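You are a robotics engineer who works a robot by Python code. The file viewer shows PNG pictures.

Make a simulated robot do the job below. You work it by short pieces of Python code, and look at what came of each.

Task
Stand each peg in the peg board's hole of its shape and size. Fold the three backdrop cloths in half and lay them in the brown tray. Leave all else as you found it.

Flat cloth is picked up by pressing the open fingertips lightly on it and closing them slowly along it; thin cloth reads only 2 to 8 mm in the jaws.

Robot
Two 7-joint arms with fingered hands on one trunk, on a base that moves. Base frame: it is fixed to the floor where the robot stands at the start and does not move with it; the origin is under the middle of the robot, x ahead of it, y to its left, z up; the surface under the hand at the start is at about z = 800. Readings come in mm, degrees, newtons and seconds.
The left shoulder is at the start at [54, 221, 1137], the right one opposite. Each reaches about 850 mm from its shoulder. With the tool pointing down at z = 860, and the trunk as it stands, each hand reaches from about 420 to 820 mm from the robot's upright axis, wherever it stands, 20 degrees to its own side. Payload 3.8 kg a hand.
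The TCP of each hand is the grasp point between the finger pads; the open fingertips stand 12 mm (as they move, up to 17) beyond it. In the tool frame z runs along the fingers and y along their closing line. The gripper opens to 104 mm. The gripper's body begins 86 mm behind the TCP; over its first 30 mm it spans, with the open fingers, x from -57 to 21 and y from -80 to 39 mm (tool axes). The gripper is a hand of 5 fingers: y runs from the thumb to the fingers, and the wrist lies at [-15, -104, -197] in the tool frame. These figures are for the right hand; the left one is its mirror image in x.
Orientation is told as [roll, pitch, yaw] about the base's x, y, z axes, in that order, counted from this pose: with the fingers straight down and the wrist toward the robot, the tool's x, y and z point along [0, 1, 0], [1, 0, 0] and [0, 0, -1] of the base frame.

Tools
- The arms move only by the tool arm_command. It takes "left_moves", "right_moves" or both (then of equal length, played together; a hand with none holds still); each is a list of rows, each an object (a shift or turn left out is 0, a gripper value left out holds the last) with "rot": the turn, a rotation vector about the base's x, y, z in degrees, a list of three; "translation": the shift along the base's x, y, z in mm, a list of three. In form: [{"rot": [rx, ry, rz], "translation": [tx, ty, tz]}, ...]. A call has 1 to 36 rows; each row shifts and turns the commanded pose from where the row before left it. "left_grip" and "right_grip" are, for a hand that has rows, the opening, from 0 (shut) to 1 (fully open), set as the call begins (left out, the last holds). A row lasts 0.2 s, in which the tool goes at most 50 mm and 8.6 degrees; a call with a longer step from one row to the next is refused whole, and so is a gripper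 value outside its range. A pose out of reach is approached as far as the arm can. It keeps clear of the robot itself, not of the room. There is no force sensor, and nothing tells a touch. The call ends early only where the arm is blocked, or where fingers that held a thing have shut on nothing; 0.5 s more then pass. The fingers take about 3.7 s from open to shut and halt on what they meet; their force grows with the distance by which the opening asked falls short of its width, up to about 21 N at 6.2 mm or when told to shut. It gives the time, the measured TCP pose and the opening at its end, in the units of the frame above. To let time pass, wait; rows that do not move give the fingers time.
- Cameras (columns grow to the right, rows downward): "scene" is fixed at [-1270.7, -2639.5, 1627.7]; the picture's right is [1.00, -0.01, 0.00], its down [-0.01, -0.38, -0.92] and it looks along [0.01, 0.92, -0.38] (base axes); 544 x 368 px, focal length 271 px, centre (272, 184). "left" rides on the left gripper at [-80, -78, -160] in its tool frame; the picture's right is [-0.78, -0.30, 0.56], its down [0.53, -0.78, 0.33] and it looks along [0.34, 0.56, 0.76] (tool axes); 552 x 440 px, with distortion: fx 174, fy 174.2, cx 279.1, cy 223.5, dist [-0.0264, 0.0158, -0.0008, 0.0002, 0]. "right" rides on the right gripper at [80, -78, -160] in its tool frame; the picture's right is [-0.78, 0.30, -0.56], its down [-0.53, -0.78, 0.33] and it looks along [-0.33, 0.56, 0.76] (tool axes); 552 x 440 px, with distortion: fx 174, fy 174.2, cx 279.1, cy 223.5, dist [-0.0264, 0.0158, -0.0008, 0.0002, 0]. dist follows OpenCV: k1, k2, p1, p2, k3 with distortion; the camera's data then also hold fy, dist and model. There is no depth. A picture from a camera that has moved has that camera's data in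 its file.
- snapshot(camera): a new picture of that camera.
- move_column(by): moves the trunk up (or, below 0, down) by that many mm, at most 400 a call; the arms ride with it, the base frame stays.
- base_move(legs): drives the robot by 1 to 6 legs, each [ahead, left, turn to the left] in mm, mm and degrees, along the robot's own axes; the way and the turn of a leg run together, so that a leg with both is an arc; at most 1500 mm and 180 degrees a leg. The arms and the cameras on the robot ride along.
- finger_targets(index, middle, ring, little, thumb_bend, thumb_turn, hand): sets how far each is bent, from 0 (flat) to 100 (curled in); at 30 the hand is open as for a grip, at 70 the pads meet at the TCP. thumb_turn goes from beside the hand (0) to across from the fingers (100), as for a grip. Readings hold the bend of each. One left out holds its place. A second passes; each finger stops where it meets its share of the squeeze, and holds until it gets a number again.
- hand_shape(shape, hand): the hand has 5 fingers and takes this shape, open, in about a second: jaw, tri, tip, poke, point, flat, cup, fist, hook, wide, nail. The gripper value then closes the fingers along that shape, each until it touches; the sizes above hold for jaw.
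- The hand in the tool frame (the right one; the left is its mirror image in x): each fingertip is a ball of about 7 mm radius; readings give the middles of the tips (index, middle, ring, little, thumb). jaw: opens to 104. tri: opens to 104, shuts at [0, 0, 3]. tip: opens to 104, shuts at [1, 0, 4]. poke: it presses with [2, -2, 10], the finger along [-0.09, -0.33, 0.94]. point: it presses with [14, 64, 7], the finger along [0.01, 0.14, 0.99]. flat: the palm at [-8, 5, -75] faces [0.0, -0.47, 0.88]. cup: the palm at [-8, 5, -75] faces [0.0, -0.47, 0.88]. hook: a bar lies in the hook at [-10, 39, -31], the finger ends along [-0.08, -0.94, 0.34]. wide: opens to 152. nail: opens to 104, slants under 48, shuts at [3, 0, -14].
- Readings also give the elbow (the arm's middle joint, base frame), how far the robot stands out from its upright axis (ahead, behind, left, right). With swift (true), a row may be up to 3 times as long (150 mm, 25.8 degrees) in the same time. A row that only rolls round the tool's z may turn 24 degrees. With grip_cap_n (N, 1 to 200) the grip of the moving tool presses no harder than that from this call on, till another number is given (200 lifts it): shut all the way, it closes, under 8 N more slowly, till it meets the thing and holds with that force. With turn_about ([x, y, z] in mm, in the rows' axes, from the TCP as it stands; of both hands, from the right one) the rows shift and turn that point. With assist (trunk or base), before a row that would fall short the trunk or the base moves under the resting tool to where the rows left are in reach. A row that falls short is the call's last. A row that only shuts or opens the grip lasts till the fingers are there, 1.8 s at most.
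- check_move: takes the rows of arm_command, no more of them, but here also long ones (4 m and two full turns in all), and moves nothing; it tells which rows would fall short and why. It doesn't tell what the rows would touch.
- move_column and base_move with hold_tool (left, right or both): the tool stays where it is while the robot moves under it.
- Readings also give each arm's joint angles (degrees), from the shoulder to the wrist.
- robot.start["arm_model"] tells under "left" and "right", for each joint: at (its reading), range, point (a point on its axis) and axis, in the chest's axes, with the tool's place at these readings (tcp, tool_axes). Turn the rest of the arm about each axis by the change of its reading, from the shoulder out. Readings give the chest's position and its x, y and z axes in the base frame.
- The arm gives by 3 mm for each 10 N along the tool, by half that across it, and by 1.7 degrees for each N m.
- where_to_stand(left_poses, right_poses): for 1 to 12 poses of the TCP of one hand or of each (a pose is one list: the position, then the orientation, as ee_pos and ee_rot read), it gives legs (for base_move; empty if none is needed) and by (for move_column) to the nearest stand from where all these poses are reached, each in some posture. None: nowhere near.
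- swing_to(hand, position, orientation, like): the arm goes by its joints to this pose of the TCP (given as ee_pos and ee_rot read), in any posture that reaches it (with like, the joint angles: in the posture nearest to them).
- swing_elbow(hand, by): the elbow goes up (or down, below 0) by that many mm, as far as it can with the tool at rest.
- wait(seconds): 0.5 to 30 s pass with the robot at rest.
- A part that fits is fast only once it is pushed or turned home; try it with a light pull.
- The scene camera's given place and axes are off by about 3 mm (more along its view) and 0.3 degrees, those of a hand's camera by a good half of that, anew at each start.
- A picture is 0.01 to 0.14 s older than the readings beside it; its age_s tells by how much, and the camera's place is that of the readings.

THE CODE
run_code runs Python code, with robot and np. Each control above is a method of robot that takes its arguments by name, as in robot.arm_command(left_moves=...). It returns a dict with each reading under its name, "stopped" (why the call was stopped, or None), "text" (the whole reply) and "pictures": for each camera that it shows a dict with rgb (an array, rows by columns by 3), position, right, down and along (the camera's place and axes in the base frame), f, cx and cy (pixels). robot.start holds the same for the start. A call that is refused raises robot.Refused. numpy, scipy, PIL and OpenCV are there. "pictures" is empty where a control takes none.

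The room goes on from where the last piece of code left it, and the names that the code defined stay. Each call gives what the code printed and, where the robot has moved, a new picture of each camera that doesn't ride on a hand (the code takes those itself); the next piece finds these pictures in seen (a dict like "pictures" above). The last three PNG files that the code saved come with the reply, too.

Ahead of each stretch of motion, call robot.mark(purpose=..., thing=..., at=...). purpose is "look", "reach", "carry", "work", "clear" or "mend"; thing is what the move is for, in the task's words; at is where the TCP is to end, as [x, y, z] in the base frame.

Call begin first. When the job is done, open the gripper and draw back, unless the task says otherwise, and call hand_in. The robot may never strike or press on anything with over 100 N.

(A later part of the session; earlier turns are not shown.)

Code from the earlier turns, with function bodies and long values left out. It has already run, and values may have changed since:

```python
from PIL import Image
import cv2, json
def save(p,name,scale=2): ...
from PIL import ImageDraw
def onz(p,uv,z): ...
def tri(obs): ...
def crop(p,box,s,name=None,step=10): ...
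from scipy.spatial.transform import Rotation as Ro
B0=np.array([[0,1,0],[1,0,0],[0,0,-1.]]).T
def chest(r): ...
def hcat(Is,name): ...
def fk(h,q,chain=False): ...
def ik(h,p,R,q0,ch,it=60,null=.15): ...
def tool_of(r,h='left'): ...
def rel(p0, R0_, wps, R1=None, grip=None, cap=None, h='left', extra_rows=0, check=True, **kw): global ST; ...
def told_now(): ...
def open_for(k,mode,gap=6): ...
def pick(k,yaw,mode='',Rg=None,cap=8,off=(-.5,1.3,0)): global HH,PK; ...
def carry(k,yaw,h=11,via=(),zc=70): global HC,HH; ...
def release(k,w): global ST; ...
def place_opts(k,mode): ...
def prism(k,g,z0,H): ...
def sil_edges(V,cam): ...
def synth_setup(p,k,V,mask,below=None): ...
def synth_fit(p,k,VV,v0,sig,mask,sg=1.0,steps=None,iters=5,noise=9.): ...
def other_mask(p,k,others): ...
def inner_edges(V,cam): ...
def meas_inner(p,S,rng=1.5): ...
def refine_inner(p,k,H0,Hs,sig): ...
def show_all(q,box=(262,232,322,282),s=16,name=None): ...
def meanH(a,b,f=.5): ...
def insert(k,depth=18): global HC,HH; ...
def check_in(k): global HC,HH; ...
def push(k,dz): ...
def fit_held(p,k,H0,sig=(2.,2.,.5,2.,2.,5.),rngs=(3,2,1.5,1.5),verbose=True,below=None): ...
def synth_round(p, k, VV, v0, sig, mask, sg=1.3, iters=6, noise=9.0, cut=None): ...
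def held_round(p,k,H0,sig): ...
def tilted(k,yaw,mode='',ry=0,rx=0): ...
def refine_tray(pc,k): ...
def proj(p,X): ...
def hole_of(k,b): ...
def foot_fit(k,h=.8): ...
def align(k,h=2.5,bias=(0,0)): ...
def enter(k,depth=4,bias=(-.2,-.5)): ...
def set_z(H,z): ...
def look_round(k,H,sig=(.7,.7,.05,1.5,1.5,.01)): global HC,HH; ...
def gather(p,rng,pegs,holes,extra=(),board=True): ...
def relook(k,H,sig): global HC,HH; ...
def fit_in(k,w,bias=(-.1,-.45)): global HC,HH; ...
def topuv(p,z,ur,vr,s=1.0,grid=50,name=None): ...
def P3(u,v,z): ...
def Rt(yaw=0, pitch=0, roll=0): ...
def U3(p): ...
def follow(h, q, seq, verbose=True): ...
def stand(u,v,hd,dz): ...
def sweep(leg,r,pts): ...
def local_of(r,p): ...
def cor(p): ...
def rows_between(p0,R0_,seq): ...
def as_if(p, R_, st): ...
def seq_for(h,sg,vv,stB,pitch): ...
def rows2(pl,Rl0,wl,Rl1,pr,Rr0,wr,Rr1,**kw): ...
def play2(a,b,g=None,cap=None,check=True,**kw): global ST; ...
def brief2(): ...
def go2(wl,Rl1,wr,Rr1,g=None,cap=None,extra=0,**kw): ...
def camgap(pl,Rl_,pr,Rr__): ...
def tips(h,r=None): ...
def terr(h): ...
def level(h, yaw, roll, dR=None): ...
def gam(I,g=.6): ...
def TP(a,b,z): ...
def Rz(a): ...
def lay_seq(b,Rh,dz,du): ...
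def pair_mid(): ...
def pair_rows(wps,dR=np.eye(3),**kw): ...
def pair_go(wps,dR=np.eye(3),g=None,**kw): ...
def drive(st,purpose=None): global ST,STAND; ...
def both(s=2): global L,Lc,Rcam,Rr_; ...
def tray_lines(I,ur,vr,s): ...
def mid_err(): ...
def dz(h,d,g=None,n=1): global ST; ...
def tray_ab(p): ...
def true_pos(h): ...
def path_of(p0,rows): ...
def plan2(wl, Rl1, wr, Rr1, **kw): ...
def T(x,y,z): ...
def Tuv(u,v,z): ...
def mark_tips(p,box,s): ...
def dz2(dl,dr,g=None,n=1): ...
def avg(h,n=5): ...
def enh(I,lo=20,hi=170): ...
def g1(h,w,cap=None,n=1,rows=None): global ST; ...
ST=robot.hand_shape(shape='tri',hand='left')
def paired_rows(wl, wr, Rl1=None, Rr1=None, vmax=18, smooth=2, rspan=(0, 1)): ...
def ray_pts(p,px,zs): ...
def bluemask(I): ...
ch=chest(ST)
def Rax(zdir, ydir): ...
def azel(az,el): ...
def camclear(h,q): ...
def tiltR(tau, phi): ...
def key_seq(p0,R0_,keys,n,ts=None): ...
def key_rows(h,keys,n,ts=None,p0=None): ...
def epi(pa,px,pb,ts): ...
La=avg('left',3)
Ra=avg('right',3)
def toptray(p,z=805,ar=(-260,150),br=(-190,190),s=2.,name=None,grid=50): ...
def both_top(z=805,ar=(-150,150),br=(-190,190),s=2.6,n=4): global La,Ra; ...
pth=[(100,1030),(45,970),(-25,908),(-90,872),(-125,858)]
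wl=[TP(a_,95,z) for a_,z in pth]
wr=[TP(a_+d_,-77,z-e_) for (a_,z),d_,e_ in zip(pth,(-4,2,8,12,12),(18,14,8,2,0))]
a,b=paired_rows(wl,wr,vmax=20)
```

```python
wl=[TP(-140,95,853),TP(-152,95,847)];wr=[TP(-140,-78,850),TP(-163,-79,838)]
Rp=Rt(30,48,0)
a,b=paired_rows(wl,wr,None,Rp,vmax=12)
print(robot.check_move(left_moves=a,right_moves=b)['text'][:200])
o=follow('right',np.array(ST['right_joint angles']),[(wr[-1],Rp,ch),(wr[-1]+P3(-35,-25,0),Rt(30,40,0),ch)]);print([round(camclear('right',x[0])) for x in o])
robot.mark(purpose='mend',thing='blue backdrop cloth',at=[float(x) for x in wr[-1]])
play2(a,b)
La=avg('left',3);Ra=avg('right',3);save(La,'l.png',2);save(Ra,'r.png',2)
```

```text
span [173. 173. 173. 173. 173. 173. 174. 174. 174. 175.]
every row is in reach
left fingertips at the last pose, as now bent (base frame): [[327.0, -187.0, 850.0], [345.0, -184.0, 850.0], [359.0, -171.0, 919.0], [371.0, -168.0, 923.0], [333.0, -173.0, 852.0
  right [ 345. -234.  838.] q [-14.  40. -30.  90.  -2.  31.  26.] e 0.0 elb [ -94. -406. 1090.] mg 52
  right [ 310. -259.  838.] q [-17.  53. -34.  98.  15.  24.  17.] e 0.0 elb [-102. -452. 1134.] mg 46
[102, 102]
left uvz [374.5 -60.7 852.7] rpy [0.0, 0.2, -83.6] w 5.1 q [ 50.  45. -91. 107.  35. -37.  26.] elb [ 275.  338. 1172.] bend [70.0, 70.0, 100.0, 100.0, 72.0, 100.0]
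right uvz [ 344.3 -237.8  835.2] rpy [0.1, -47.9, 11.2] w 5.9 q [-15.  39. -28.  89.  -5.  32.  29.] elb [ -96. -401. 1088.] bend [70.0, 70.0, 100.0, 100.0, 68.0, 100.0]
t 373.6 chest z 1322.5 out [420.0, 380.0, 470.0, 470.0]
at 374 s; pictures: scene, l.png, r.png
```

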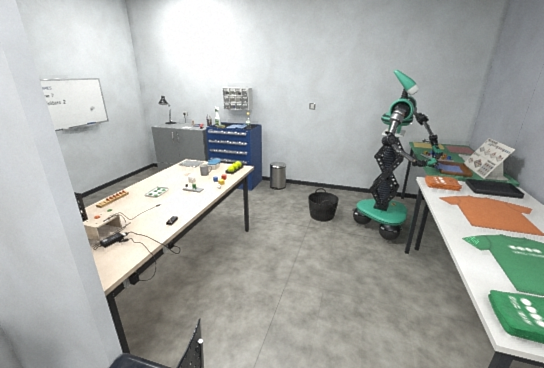

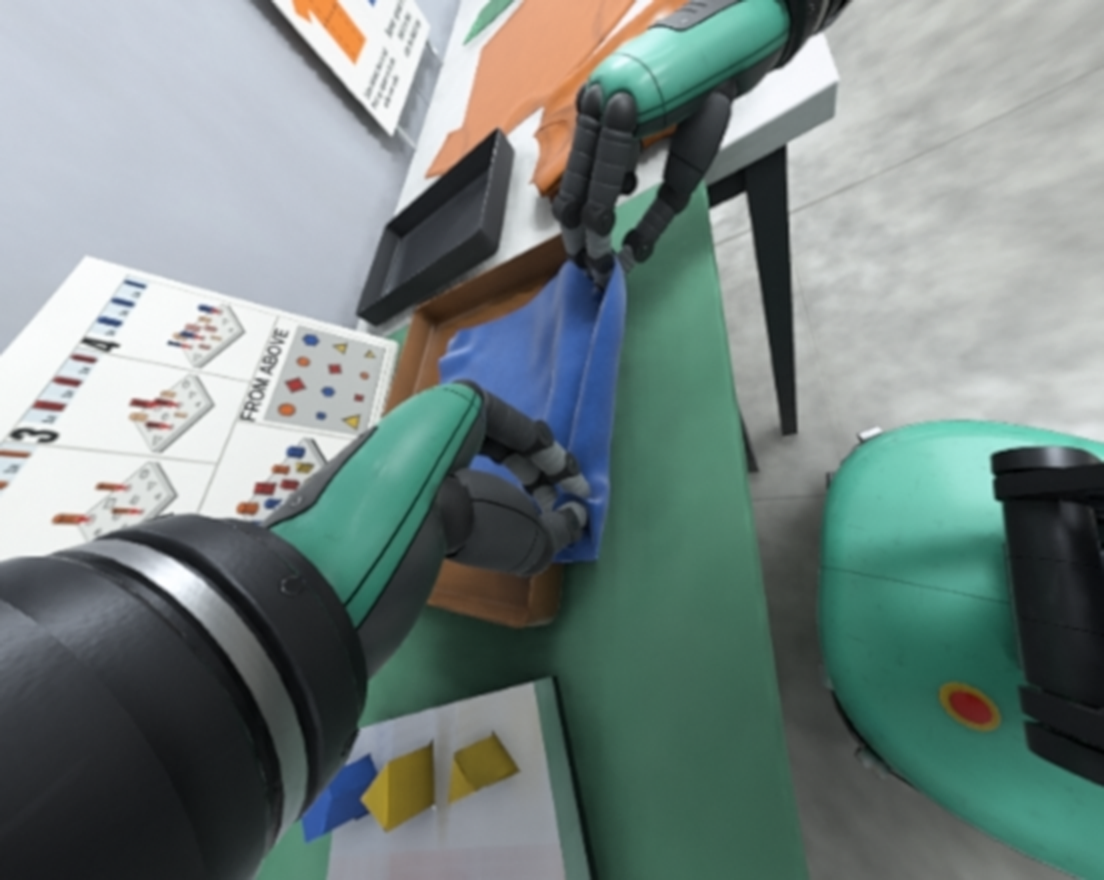

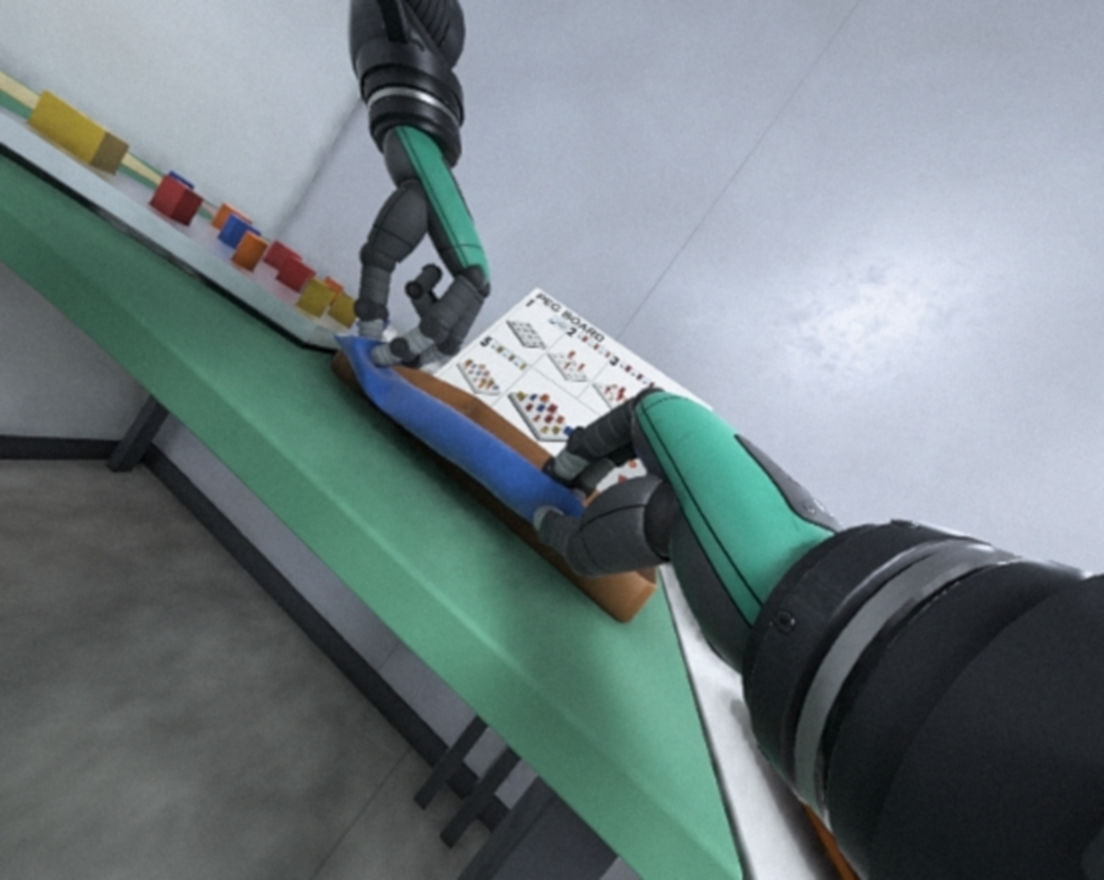

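```python
La=avg('left',8);gam(crop(La,(255,105,335,215),10),.75).save('a.png');gam(toptray(La,805,(-200,150),(-190,190),2.4),.8).save('b.png')
```

```text
at 374 s; pictures: a.png, b.png
```

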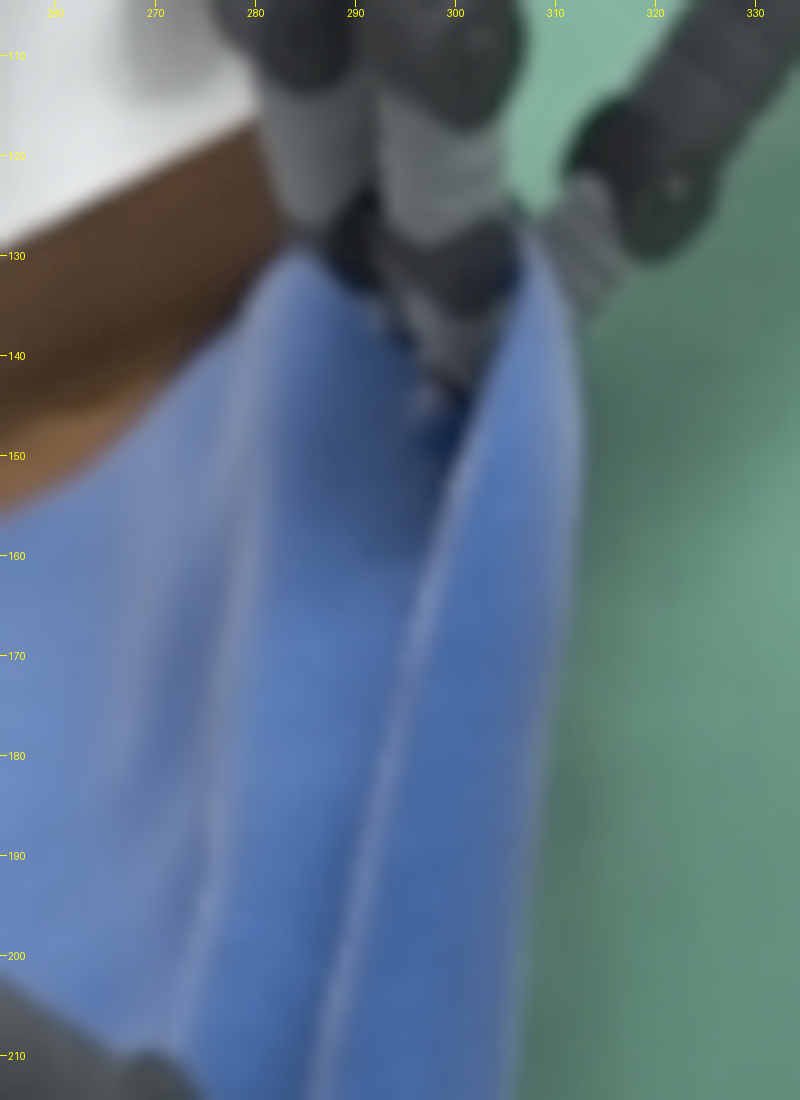

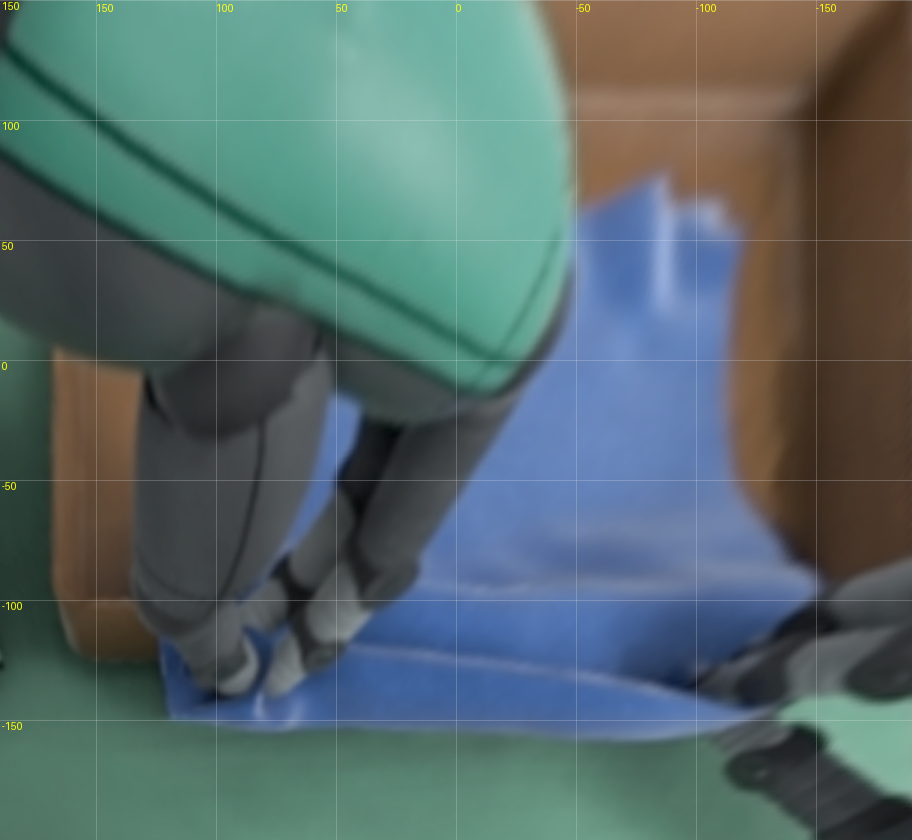

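```python
g1('right',36,n=1)
p0=true_pos('right');w1=p0+P3(-32,-32,2);w2=p0+P3(-25,-70,55)
robot.mark(purpose='clear',thing='blue backdrop cloth',at=[float(x) for x in w2])
rel(p0,tool_of(ST,'right')[1],[w1,w2],Rt(42,12,0),h='right',vmax=16,rspan=(.3,1),blend=20)
La=avg('left',5);Ra=avg('right',5)
gam(crop(La,(255,115,335,225),9),.75).save('a.png');gam(crop(Ra,(130,110,330,330),4),.75).save('b.png')
```

```text
right dz 0.3 w 36.7 [57.0, 56.0, 95.0, 97.0, 57.0, 100.0] [[8.3, 24.9, 2.9], [-9.8, 25.6, 4.8], [0.1, -26.1, 3.6]] None 374.7
t 377.4 right [203.4, -394.7, 890.4] [0.3, -12.3, 23.6] w 37.1 q [59.3, 77.5, -103.0, 111.4, -54.4, 9.3, 111.5] elb [-175.9, -497.9, 1267.8] chest z 1321.8
at 377 s; pictures: scene, a.png, b.png
```

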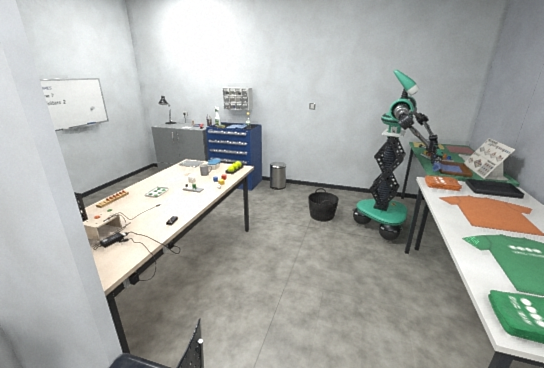

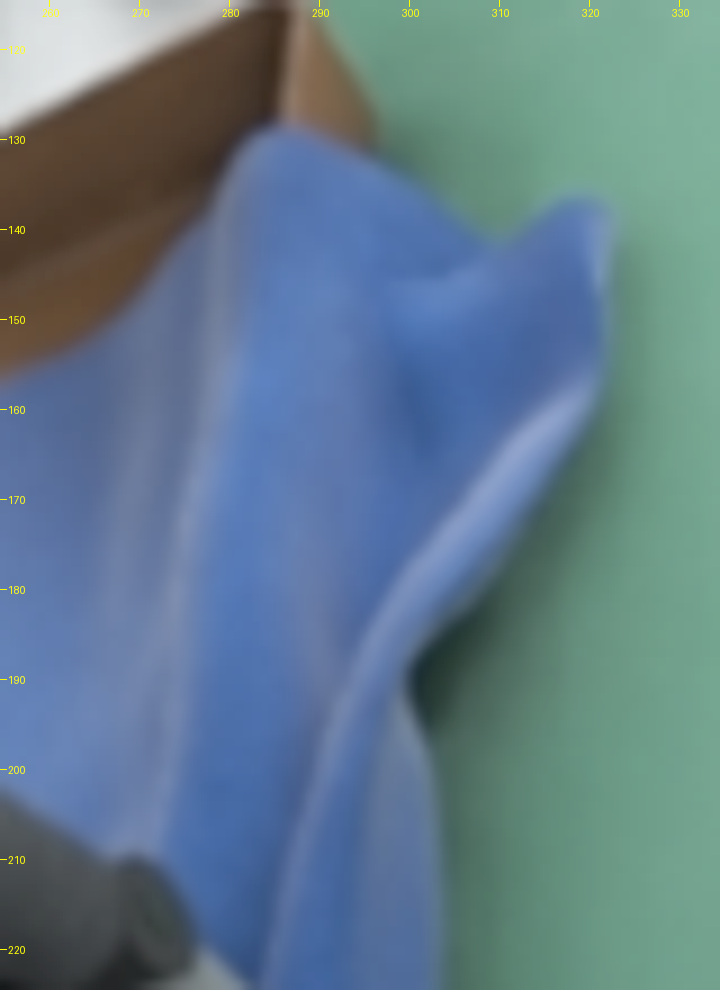

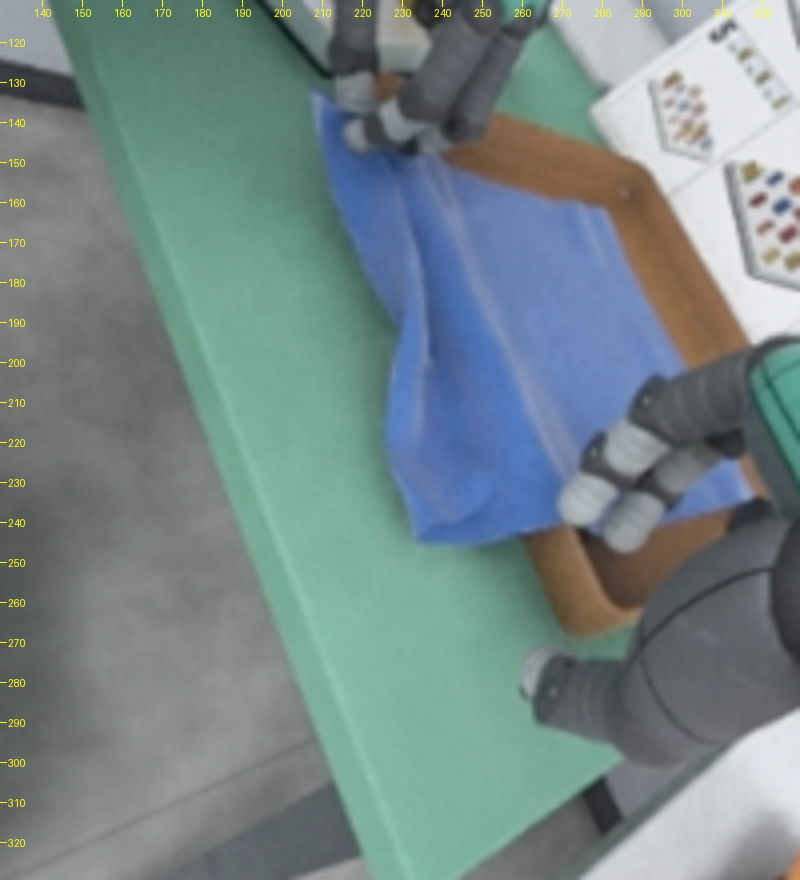

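```python
La=avg('left',12);Ra=avg('right',12)
def stretch(I,lo,hi):return Image.fromarray(np.clip((np.array(I).astype(float)-lo)/(np.array(hi)-lo)*255,0,255).astype(np.uint8))
stretch(crop(La,(280,122,332,200),13,step=5),np.array([35,60,100]),[130,150,200]).save('a.png')
stretch(crop(Ra,(215,180,280,255),14,step=5),np.array([40,70,130]),[135,150,215]).save('b.png')
```

```text
at 377 s; pictures: a.png, b.png
```

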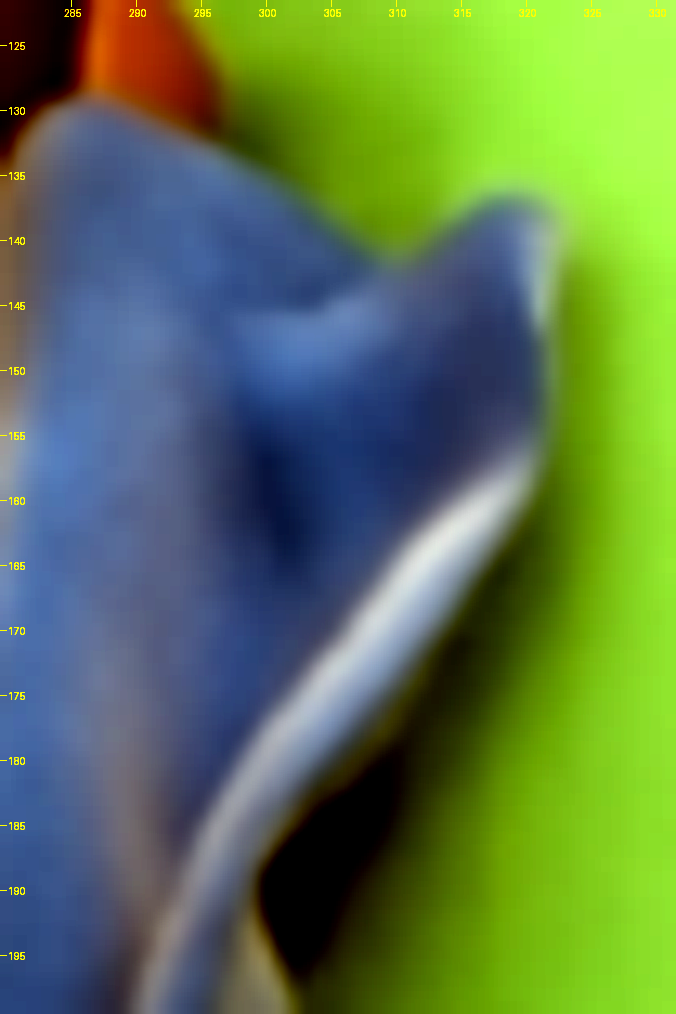

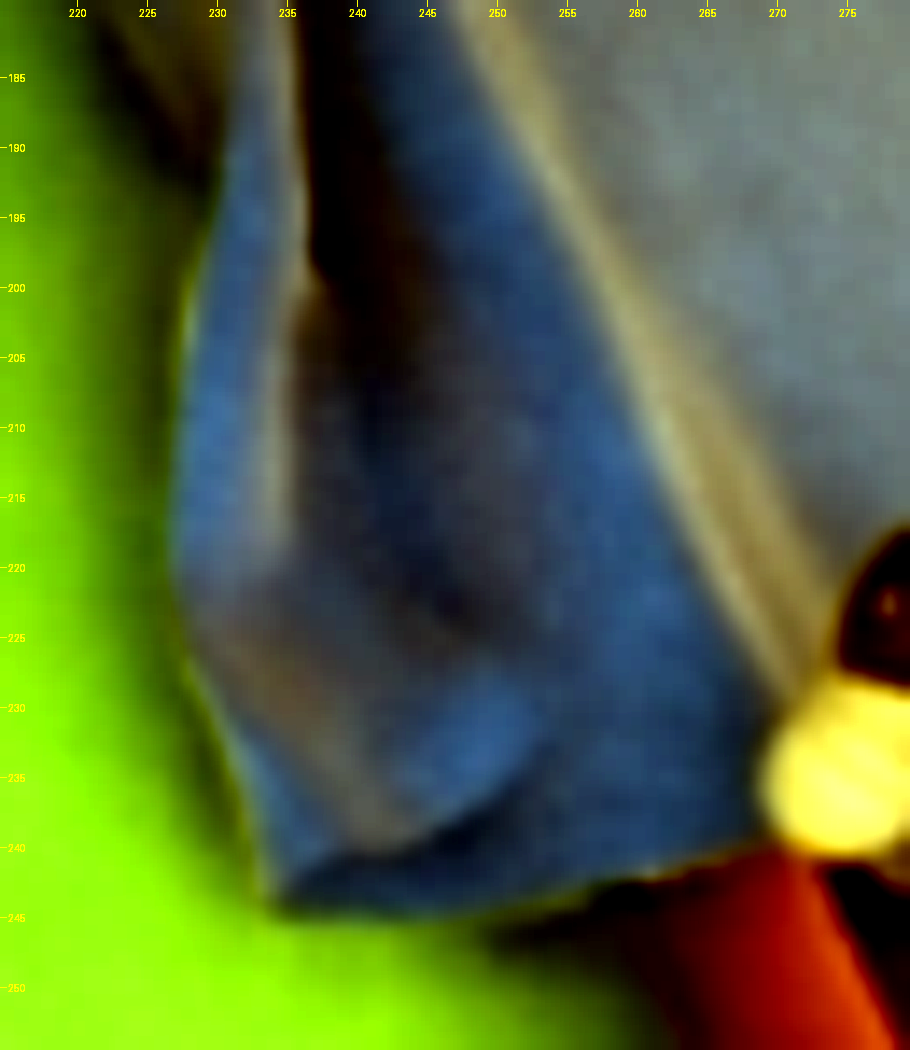

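```python
for nm,a_,b_ in [('tip',(298,146),(253.5,232)),('fold end',(321,137),(233.5,243)),('mid long',(310,142),(242,240.5)),('fold kink',(321,157),(227.5,222)),('short mid',(303,166),(241,217)),('edge',(299,180),(236,199)),('edge2',(290,198),(235,182)),('rim',(285,129),(271,240)),('panel edge',(305,138),(252,244))]:
    X,e=tri([(La,np.array(a_,float)),(Ra,np.array(b_,float))]);print(nm,tray_ab(X).round(),e)
print(tray_ab(true_pos('left')),tray_ab(true_pos('right')),tray_ab(Ra['position']),tray_ab(La['position']))
hcat([gam(toptray(La,815,(-240,-90),(-170,30),3.),.8),gam(toptray(Ra,815,(-240,-90),(-170,30),3.),.8)]).save('a.png')
```

```text
tip [-134.  -88.  815.] [array([-1.2, -0.3]), array([-1.2,  0.3])]
fold end [-171.  -97.  806.] [array([-0.5, -0.1]), array([-0.5,  0.1])]
mid long [-153.  -96.  806.] [array([0., 0.]), array([ 0., -0.])]
fold kink [-170.  -60.  806.] [array([-1.9, -0.3]), array([-1.8,  0.3])]
short mid [-141.  -53.  807.] [array([-1.7, -0.4]), array([-1.6,  0.4])]
edge [-142.  -21.  816.] [array([-1.3, -0.3]), array([-1.1,  0.2])]
edge2 [-135.   12.  824.] [array([-1.1, -0.3]), array([-0.8,  0.2])]
rim [-119. -114.  833.] [array([-0.1, -0. ]), array([-0.1,  0. ])]
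panel edge [-143. -106.  809.] [array([-1.3, -0.3]), array([-1.4,  0.4])]
[-151.75   95.53  848.03] [-182.79 -151.72  892.54] [-315.85 -178.51 1034.07] [-254.49  125.94 1008.41]
Traceback (most recent call last):
  File "code190", line 4, in <module>
    hcat([gam(toptray(La,815,(-240,-90),(-170,30),3.),.8),gam(toptray(Ra,815,(-240,-90),(-170,30),3.),.8)]).save('a.png')
    ~~~~^^^^^^^^^^^^^^^^^^^^^^^^^^^^^^^^^^^^^^^^^^^^^^^^^^^^^^^^^^^^^^^^^^^^^^^^^^^^^^^^^^^^^^^^^^^^^^^^^^^
TypeError: hcat() missing 1 required positional argument: 'name'
at 377 s; pictures: none, as the robot has not moved
```

```python
q0=np.array(ST['right_joint angles']);ch=chest(ST)
tp=TP(25,-100,880);Rq=Rt(30,1.5,0)
q1,e,el,mg=ik('right',tp,Rq,[55,42,-70,90,58,-48,5],ch);print(q1.round(),e)
for t in np.linspace(0,1,7):
    p,R_=fk('right',q0+(q1-q0)*t);print(tray_ab(ch[0]+ch[1]@p).round(),(ch[1]@R_)[:,2].round(2))
o=follow('right',q0,[(true_pos('right')+(tp-true_pos('right'))*t,Ro.from_rotvec(Ro.from_matrix(Rq@tool_of(ST,'right')[1].T).as_rotvec()*t).as_matrix()@tool_of(ST,'right')[1],ch) for t in(.2,.4,.6,.8,1)])
gam(toptray(La,805,(-200,150),(-190,190),2.4),.8).save('a.png');gam(toptray(Ra,805,(-200,150),(-190,190),2.4),.8).save('b.png')
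```

```text
[ 46.  35. -61.  72.  65. -42. -15.] 1.9476055952983574e-13
[-183. -155.  891.] [ 0.19  0.09 -0.98]
[ -95. -156.  912.] [ 0.37 -0.03 -0.93]
[ -23. -167.  927.] [ 0.43 -0.16 -0.89]
[  24. -179.  929.] [ 0.38 -0.27 -0.88]
[  44. -178.  915.] [ 0.26 -0.28 -0.92]
[  42. -153.  893.] [ 0.12 -0.18 -0.97]
[  25. -100.  880.] [ 0.03  0.01 -1.  ]
  right [ 362. -297.  890.] q [ 44.  70. -81. 107. -91.  17. 149.] e 0.0 elb [  10. -518. 1233.] mg 23
  right [ 404. -290.  888.] q [   4.   39.  -19.  101. -117.   52.  144.] e 0.0 elb [ -16. -420. 1089.] mg 28
  right [ 447. -282.  885.] q [  10.   24.  -13.   93. -130.   62.  142.] e 0.0 elb [  25. -363. 1059.] mg 30
  right [ 489. -275.  883.] q [  19.   21.  -19.   84. -133.   60.  146.] e 0.0 elb [  69. -357. 1069.] mg 26
  right [ 531. -267.  880.] q [  29.   19.  -26.   72. -134.   57.  151.] e 0.0 elb [ 115. -354. 1088.] mg 21
at 377 s; pictures: a.png, b.png
```

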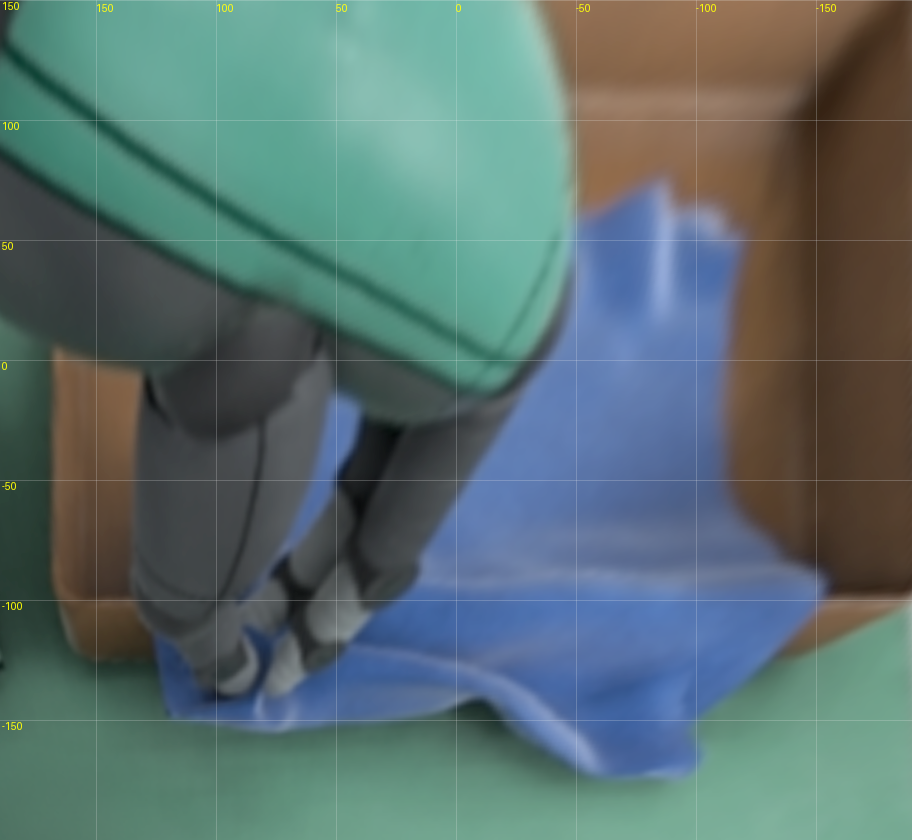

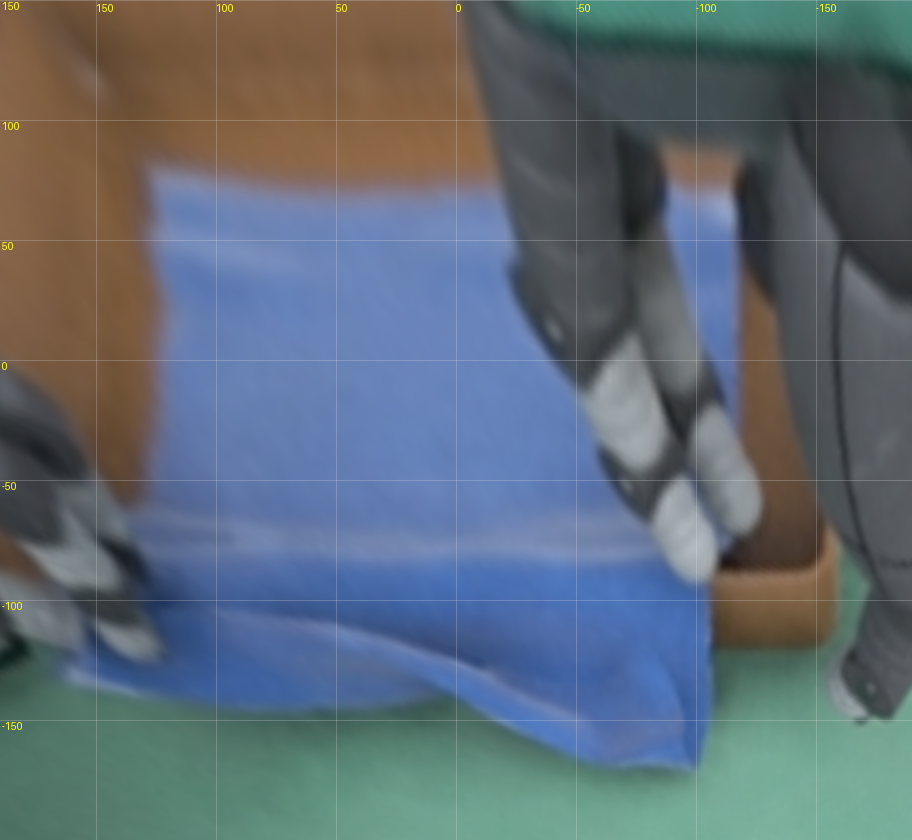

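```python
q0=np.array(ST['right_joint angles']);ch=chest(ST)
tp=TP(-135,-35,905);Rq=Rt(14,4,0)
q1,e,el,mg=ik('right',tp,Rq,[40,50,-72,105,40,-38,22],ch);print(q1.round(),e)
pL,RL=tool_of(ST,'left')
for t in np.linspace(0,1,7):
    p,R_=fk('right',q0+(q1-q0)*t);p=ch[0]+ch[1]@p;R_=ch[1]@R_;print(tray_ab(p).round(),R_[:,2].round(2),round(camgap(pL,RL,p,R_)))
for b_ in(-35,-15,0):print(b_,round(camgap(TP(-150,95,885),Rt(-72,0,0),TP(-140,b_,845),Rq)))
print(ST['right_fingertips'],terr('right'),terr('left'))
```

```text
[ 26.  50. -62. 119.  17. -53.  45.] 2.710261043106281e-13
[-183. -155.  891.] [ 0.19  0.09 -0.98] 312
[-139. -116.  914.] [ 0.35  0.07 -0.93] 266
[-107.  -91.  930.] [ 0.43  0.03 -0.9 ] 224
[-89. -75. 936.] [ 0.44 -0.03 -0.9 ] 188
[-87. -63. 931.] [ 0.37 -0.06 -0.93] 159
[-103.  -51.  919.] [ 0.24 -0.06 -0.97] 137
[-135.  -35.  905.] [ 0.07 -0.01 -1.  ] 120
-35 132
-15 113
0 100
[[8.3, 24.9, 2.9], [-9.8, 25.6, 4.8], [-25.1, -7.0, -55.3], [-35.9, -7.9, -62.3], [0.1, -26.1, 3.6]] [ 2.05  3.41  2.14  0.32 -0.22  0.21] [-6.46  2.75 -4.77  0.36  0.74 -0.11]
at 377 s; pictures: none, as the robot has not moved
```

```python
robot.mark(purpose='mend',thing='blue backdrop cloth',at=[float(x) for x in TP(-120,-10,870)])
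rpy=[float(x) for x in Ro.from_matrix(Rq@B0.T).as_euler('xyz',degrees=True)]
ST=robot.swing_to(hand='right',position=[float(x) for x in tp],orientation=rpy,like=[34.,48.,-68.,117.,28.,-48.,35.]);brief2()
a,b=paired_rows([TP(-156,98,878)],[TP(-128,-14,885)],Rt(-70,0,0),Rq,vmax=12)
play2(a,b,g=(None,32))
La=avg('left',5);Ra=avg('right',5)
gam(crop(La,(245,130,345,280),7),.75).save('a.png');gam(crop(Ra,(170,170,330,320),6),.75).save('b.png')
```

```text
left uvz [374.6 -60.6 852.7] rpy [0.0, 0.2, -83.6] w 5.1 q [ 50.  45. -91. 107.  35. -37.  26.] elb [ 275.  338. 1172.] bend [70.0, 70.0, 100.0, 100.0, 72.0, 100.0]
right uvz [ 375.7 -191.4  904.9] rpy [0.1, -4.0, -4.7] w 37.1 q [ 27.  51. -63. 119.  18. -53.  46.] elb [  35. -466. 1144.] bend [57.0, 56.0, 95.0, 97.0, 56.0, 100.0]
t 379.6 chest z 1322.1 out [460.0, 380.0, 470.0, 500.0] 
span [141. 135. 126. 118. 116.]
left uvz [370.5 -58.2 882.9] rpy [-0.2, -0.3, -88.7] w 5.1 q [ 56.  48. -94. 112.  44. -36.  20.] elb [ 283.  348. 1195.] bend [70.0, 70.0, 100.0, 100.0, 72.0, 100.0]
right uvz [ 383.5 -173.9  882.2] rpy [0.2, -4.0, -4.6] w 30.4 q [ 26.  46. -64. 114.  14. -52.  46.] elb [  44. -449. 1126.] bend [58.0, 57.0, 95.0, 96.0, 59.0, 100.0]
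t 380.9 chest z 1320.9 out [460.0, 380.0, 480.0, 480.0]
at 381 s; pictures: scene, a.png, b.png
```

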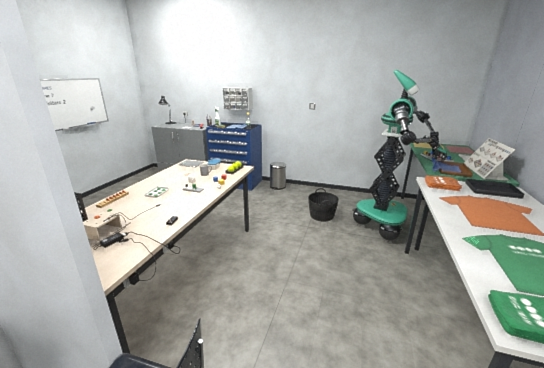

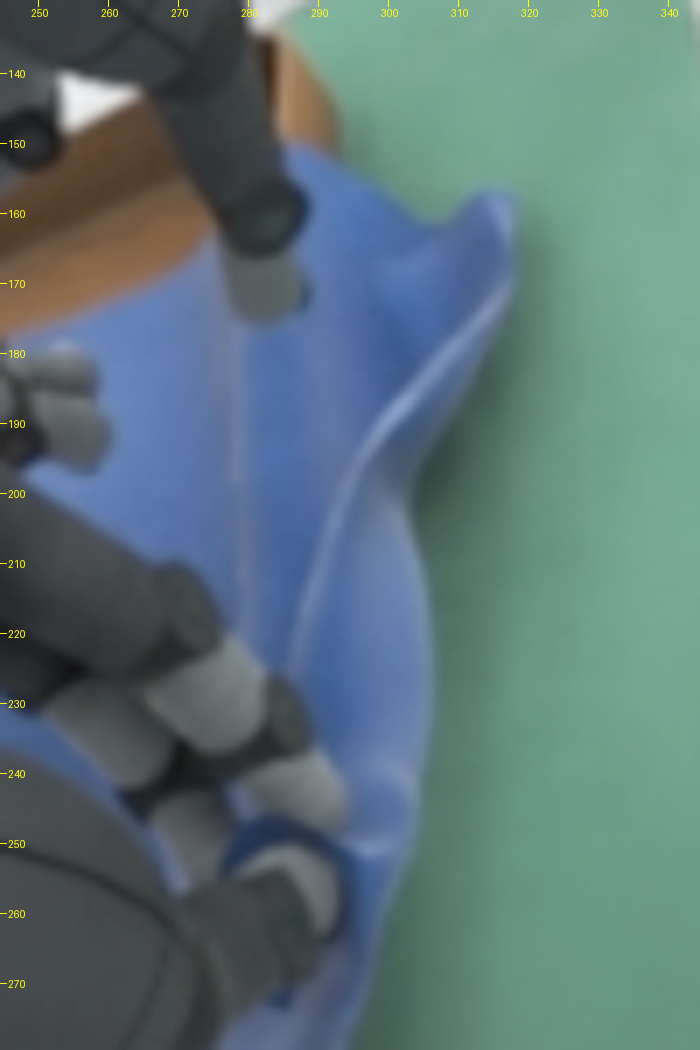

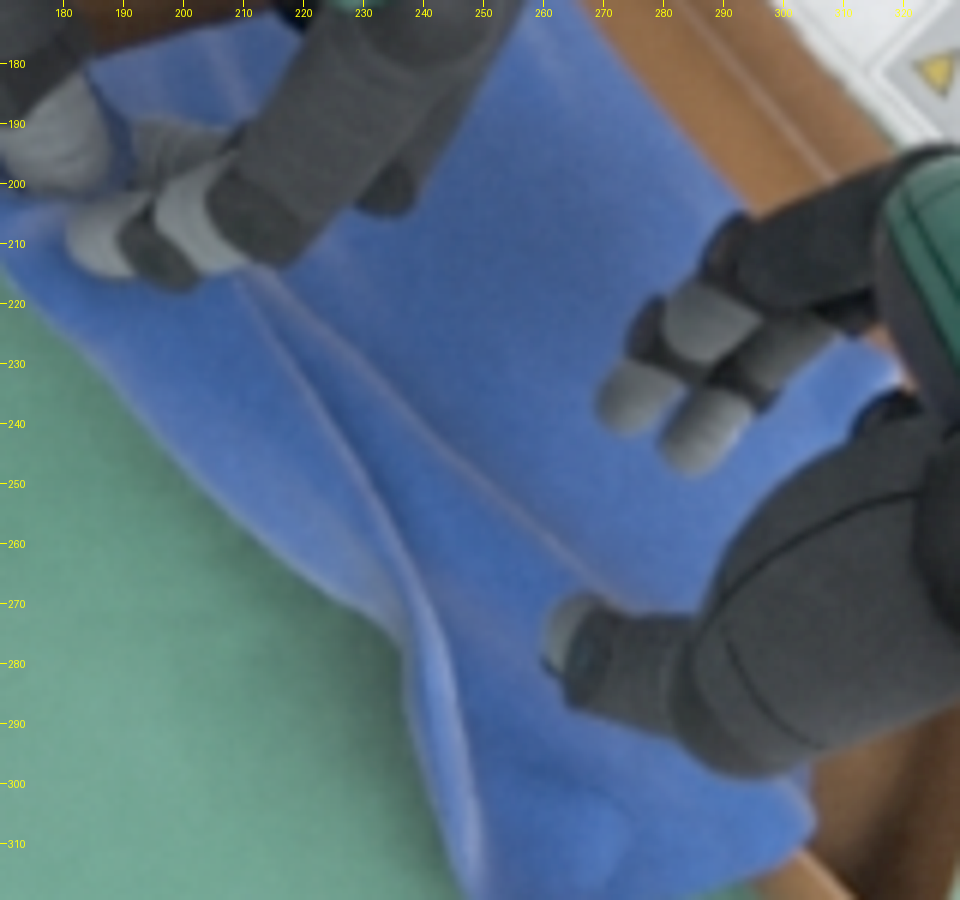

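```python
La=avg('left',10);Ra=avg('right',10)
stretch(crop(La,(270,145,330,235),11,step=5),np.array([35,60,100]),[130,150,200]).save('a.png')
stretch(crop(Ra,(200,215,310,340),8,step=5),np.array([35,60,110]),[125,145,210]).save('b.png')
for nm,a_,b_ in [('tip',(298,167),(275,308)),('notch',(301.5,200),(236,276)),('ridge',(300,190),(243,285)),('edge',(293,203),(237,266)),('edge',(288.5,216),(229,248)),('rim',(285,150),(305,305))]:
    X,e=tri([(La,np.array(a_,float)),(Ra,np.array(b_,float))]);print(nm,tray_ab(X).round(),e)
print(tray_ab(La['position']),tray_ab(Ra['position']))
for px in[(285.5,226),(288.5,216),(293,203),(297,194),(303,186),(310,178)]:print(px,[tray_ab(onz(La,np.array(px,float),z)).round().tolist() for z in(820,840,860)])
for px in[(210,217),(222,236),(233,256),(240,272),(246,295)]:print(px,[tray_ab(onz(Ra,np.array(px,float),z)).round().tolist() for z in(820,840,860)])
print([tray_ab(t+terr('right')[:3]).round() for t in tips('right')])
```

```text
tip [-131.  -90.  797.] [array([ 0.2, -0. ]), array([ 0.1, -0.2])]
notch [-142.  -10.  804.] [array([ 0.3, -0.1]), array([ 0.3, -0.4])]
ridge [-146.  -23.  815.] [array([ 1.3, -0.4]), array([ 1. , -1.5])]
edge [-136.    1.  819.] [array([ 1.3, -0.3]), array([ 1. , -1.4])]
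edge [-130.   25.  825.] [array([ 0.7, -0.1]), array([ 0.5, -0.7])]
rim [-115. -112.  830.] [array([-2.4,  0.2]), array([-1.9,  2.6])]
[-255.18  139.22 1038.15] [-237.42   32.77 1041.19]
(285.5, 226) [[-121.0, 39.0, 820.0], [-133.0, 48.0, 840.0], [-145.0, 57.0, 860.0]]
(288.5, 216) [[-126.0, 23.0, 820.0], [-138.0, 33.0, 840.0], [-150.0, 44.0, 860.0]]
(293, 203) [[-134.0, 1.0, 820.0], [-145.0, 14.0, 840.0], [-156.0, 26.0, 860.0]]
(297, 194) [[-141.0, -14.0, 820.0], [-151.0, 0.0, 840.0], [-162.0, 14.0, 860.0]]
(303, 186) [[-152.0, -26.0, 820.0], [-161.0, -10.0, 840.0], [-171.0, 5.0, 860.0]]
(310, 178) [[-164.0, -37.0, 820.0], [-173.0, -21.0, 840.0], [-181.0, -4.0, 860.0]]
(210, 217) [[-118.0, 73.0, 820.0], [-128.0, 70.0, 840.0], [-139.0, 66.0, 860.0]]
(222, 236) [[-124.0, 43.0, 820.0], [-134.0, 42.0, 840.0], [-145.0, 41.0, 860.0]]
(233, 256) [[-133.0, 14.0, 820.0], [-142.0, 15.0, 840.0], [-152.0, 17.0, 860.0]]
(240, 272) [[-141.0, -8.0, 820.0], [-150.0, -4.0, 840.0], [-159.0, -1.0, 860.0]]
(246, 295) [[-157.0, -34.0, 820.0], [-164.0, -28.0, 840.0], [-171.0, -22.0, 860.0]]
[array([-109.,    1.,  882.]), array([-103.,  -15.,  882.]), array([-150.,  -21.,  879.])]
at 381 s; pictures: a.png, b.png
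```

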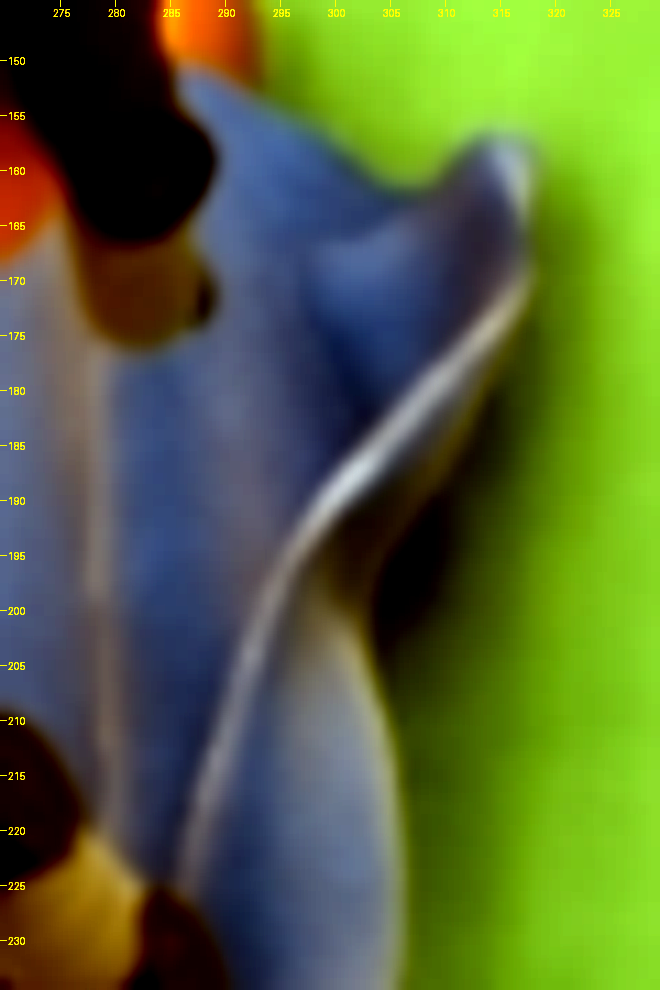

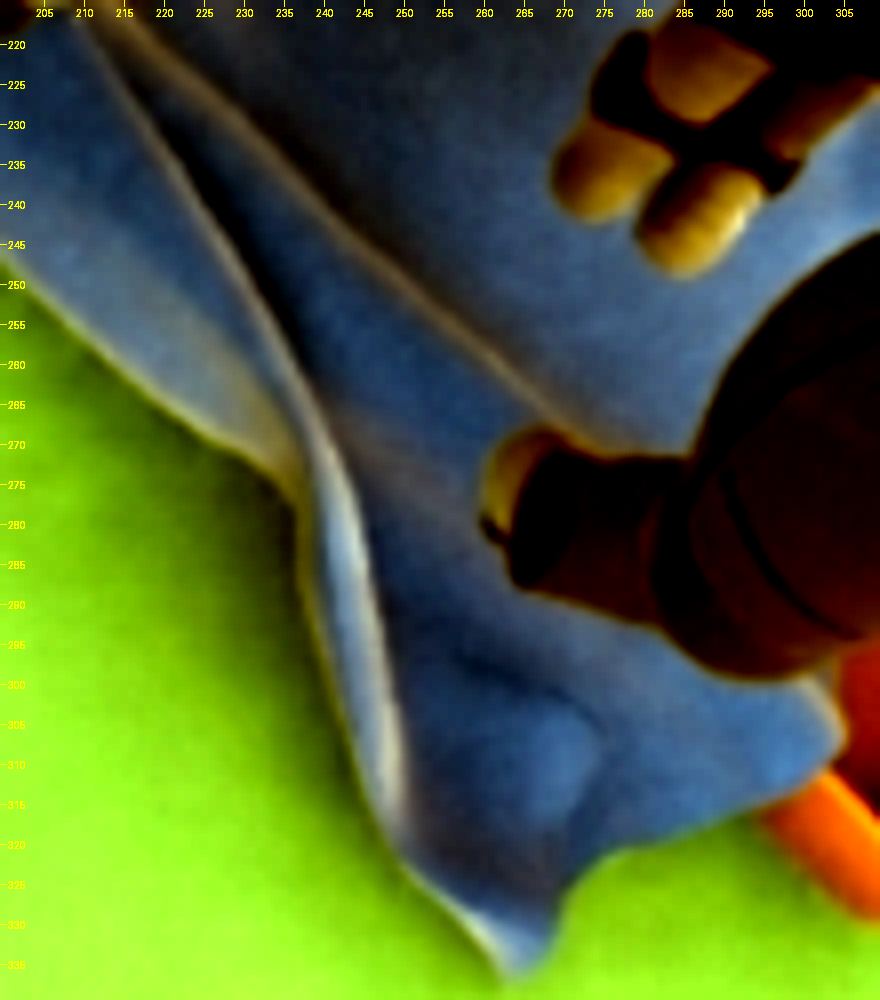

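```python
Re=Rt(18,10,0)
t1=TP(-143,6,862);t2=TP(-146,6,843)
print(camgap(*tool_of(ST,'left'),t2,Re))
robot.mark(purpose='mend',thing='blue backdrop cloth',at=[float(x) for x in t2])
rel(true_pos('right'),tool_of(ST,'right')[1],[t1,t2],Re,h='right',vmax=12,rspan=(0,.7),blend=10)
print([tray_ab(t+terr('right')[:3]).round() for t in tips('right')])
La=avg('left',5);Ra=avg('right',5)
gam(crop(La,(250,140,340,260),8),.7).save('a.png');gam(crop(Ra,(200,195,330,335),7),.7).save('b.png')
```

```text
112.9854698454189
t 382.7 right [298.5, -263.6, 840.5] [-0.1, -9.9, -1.0] w 30.8 q [18.5, 43.9, -65.0, 110.5, -0.2, -41.5, 49.8] elb [-120.9, -419.9, 1107.0] chest z 1320.9  
[array([-127.,   21.,  843.]), array([-120.,    5.,  842.]), array([-166.,   -4.,  836.])]
at 383 s; pictures: scene, a.png, b.png
```

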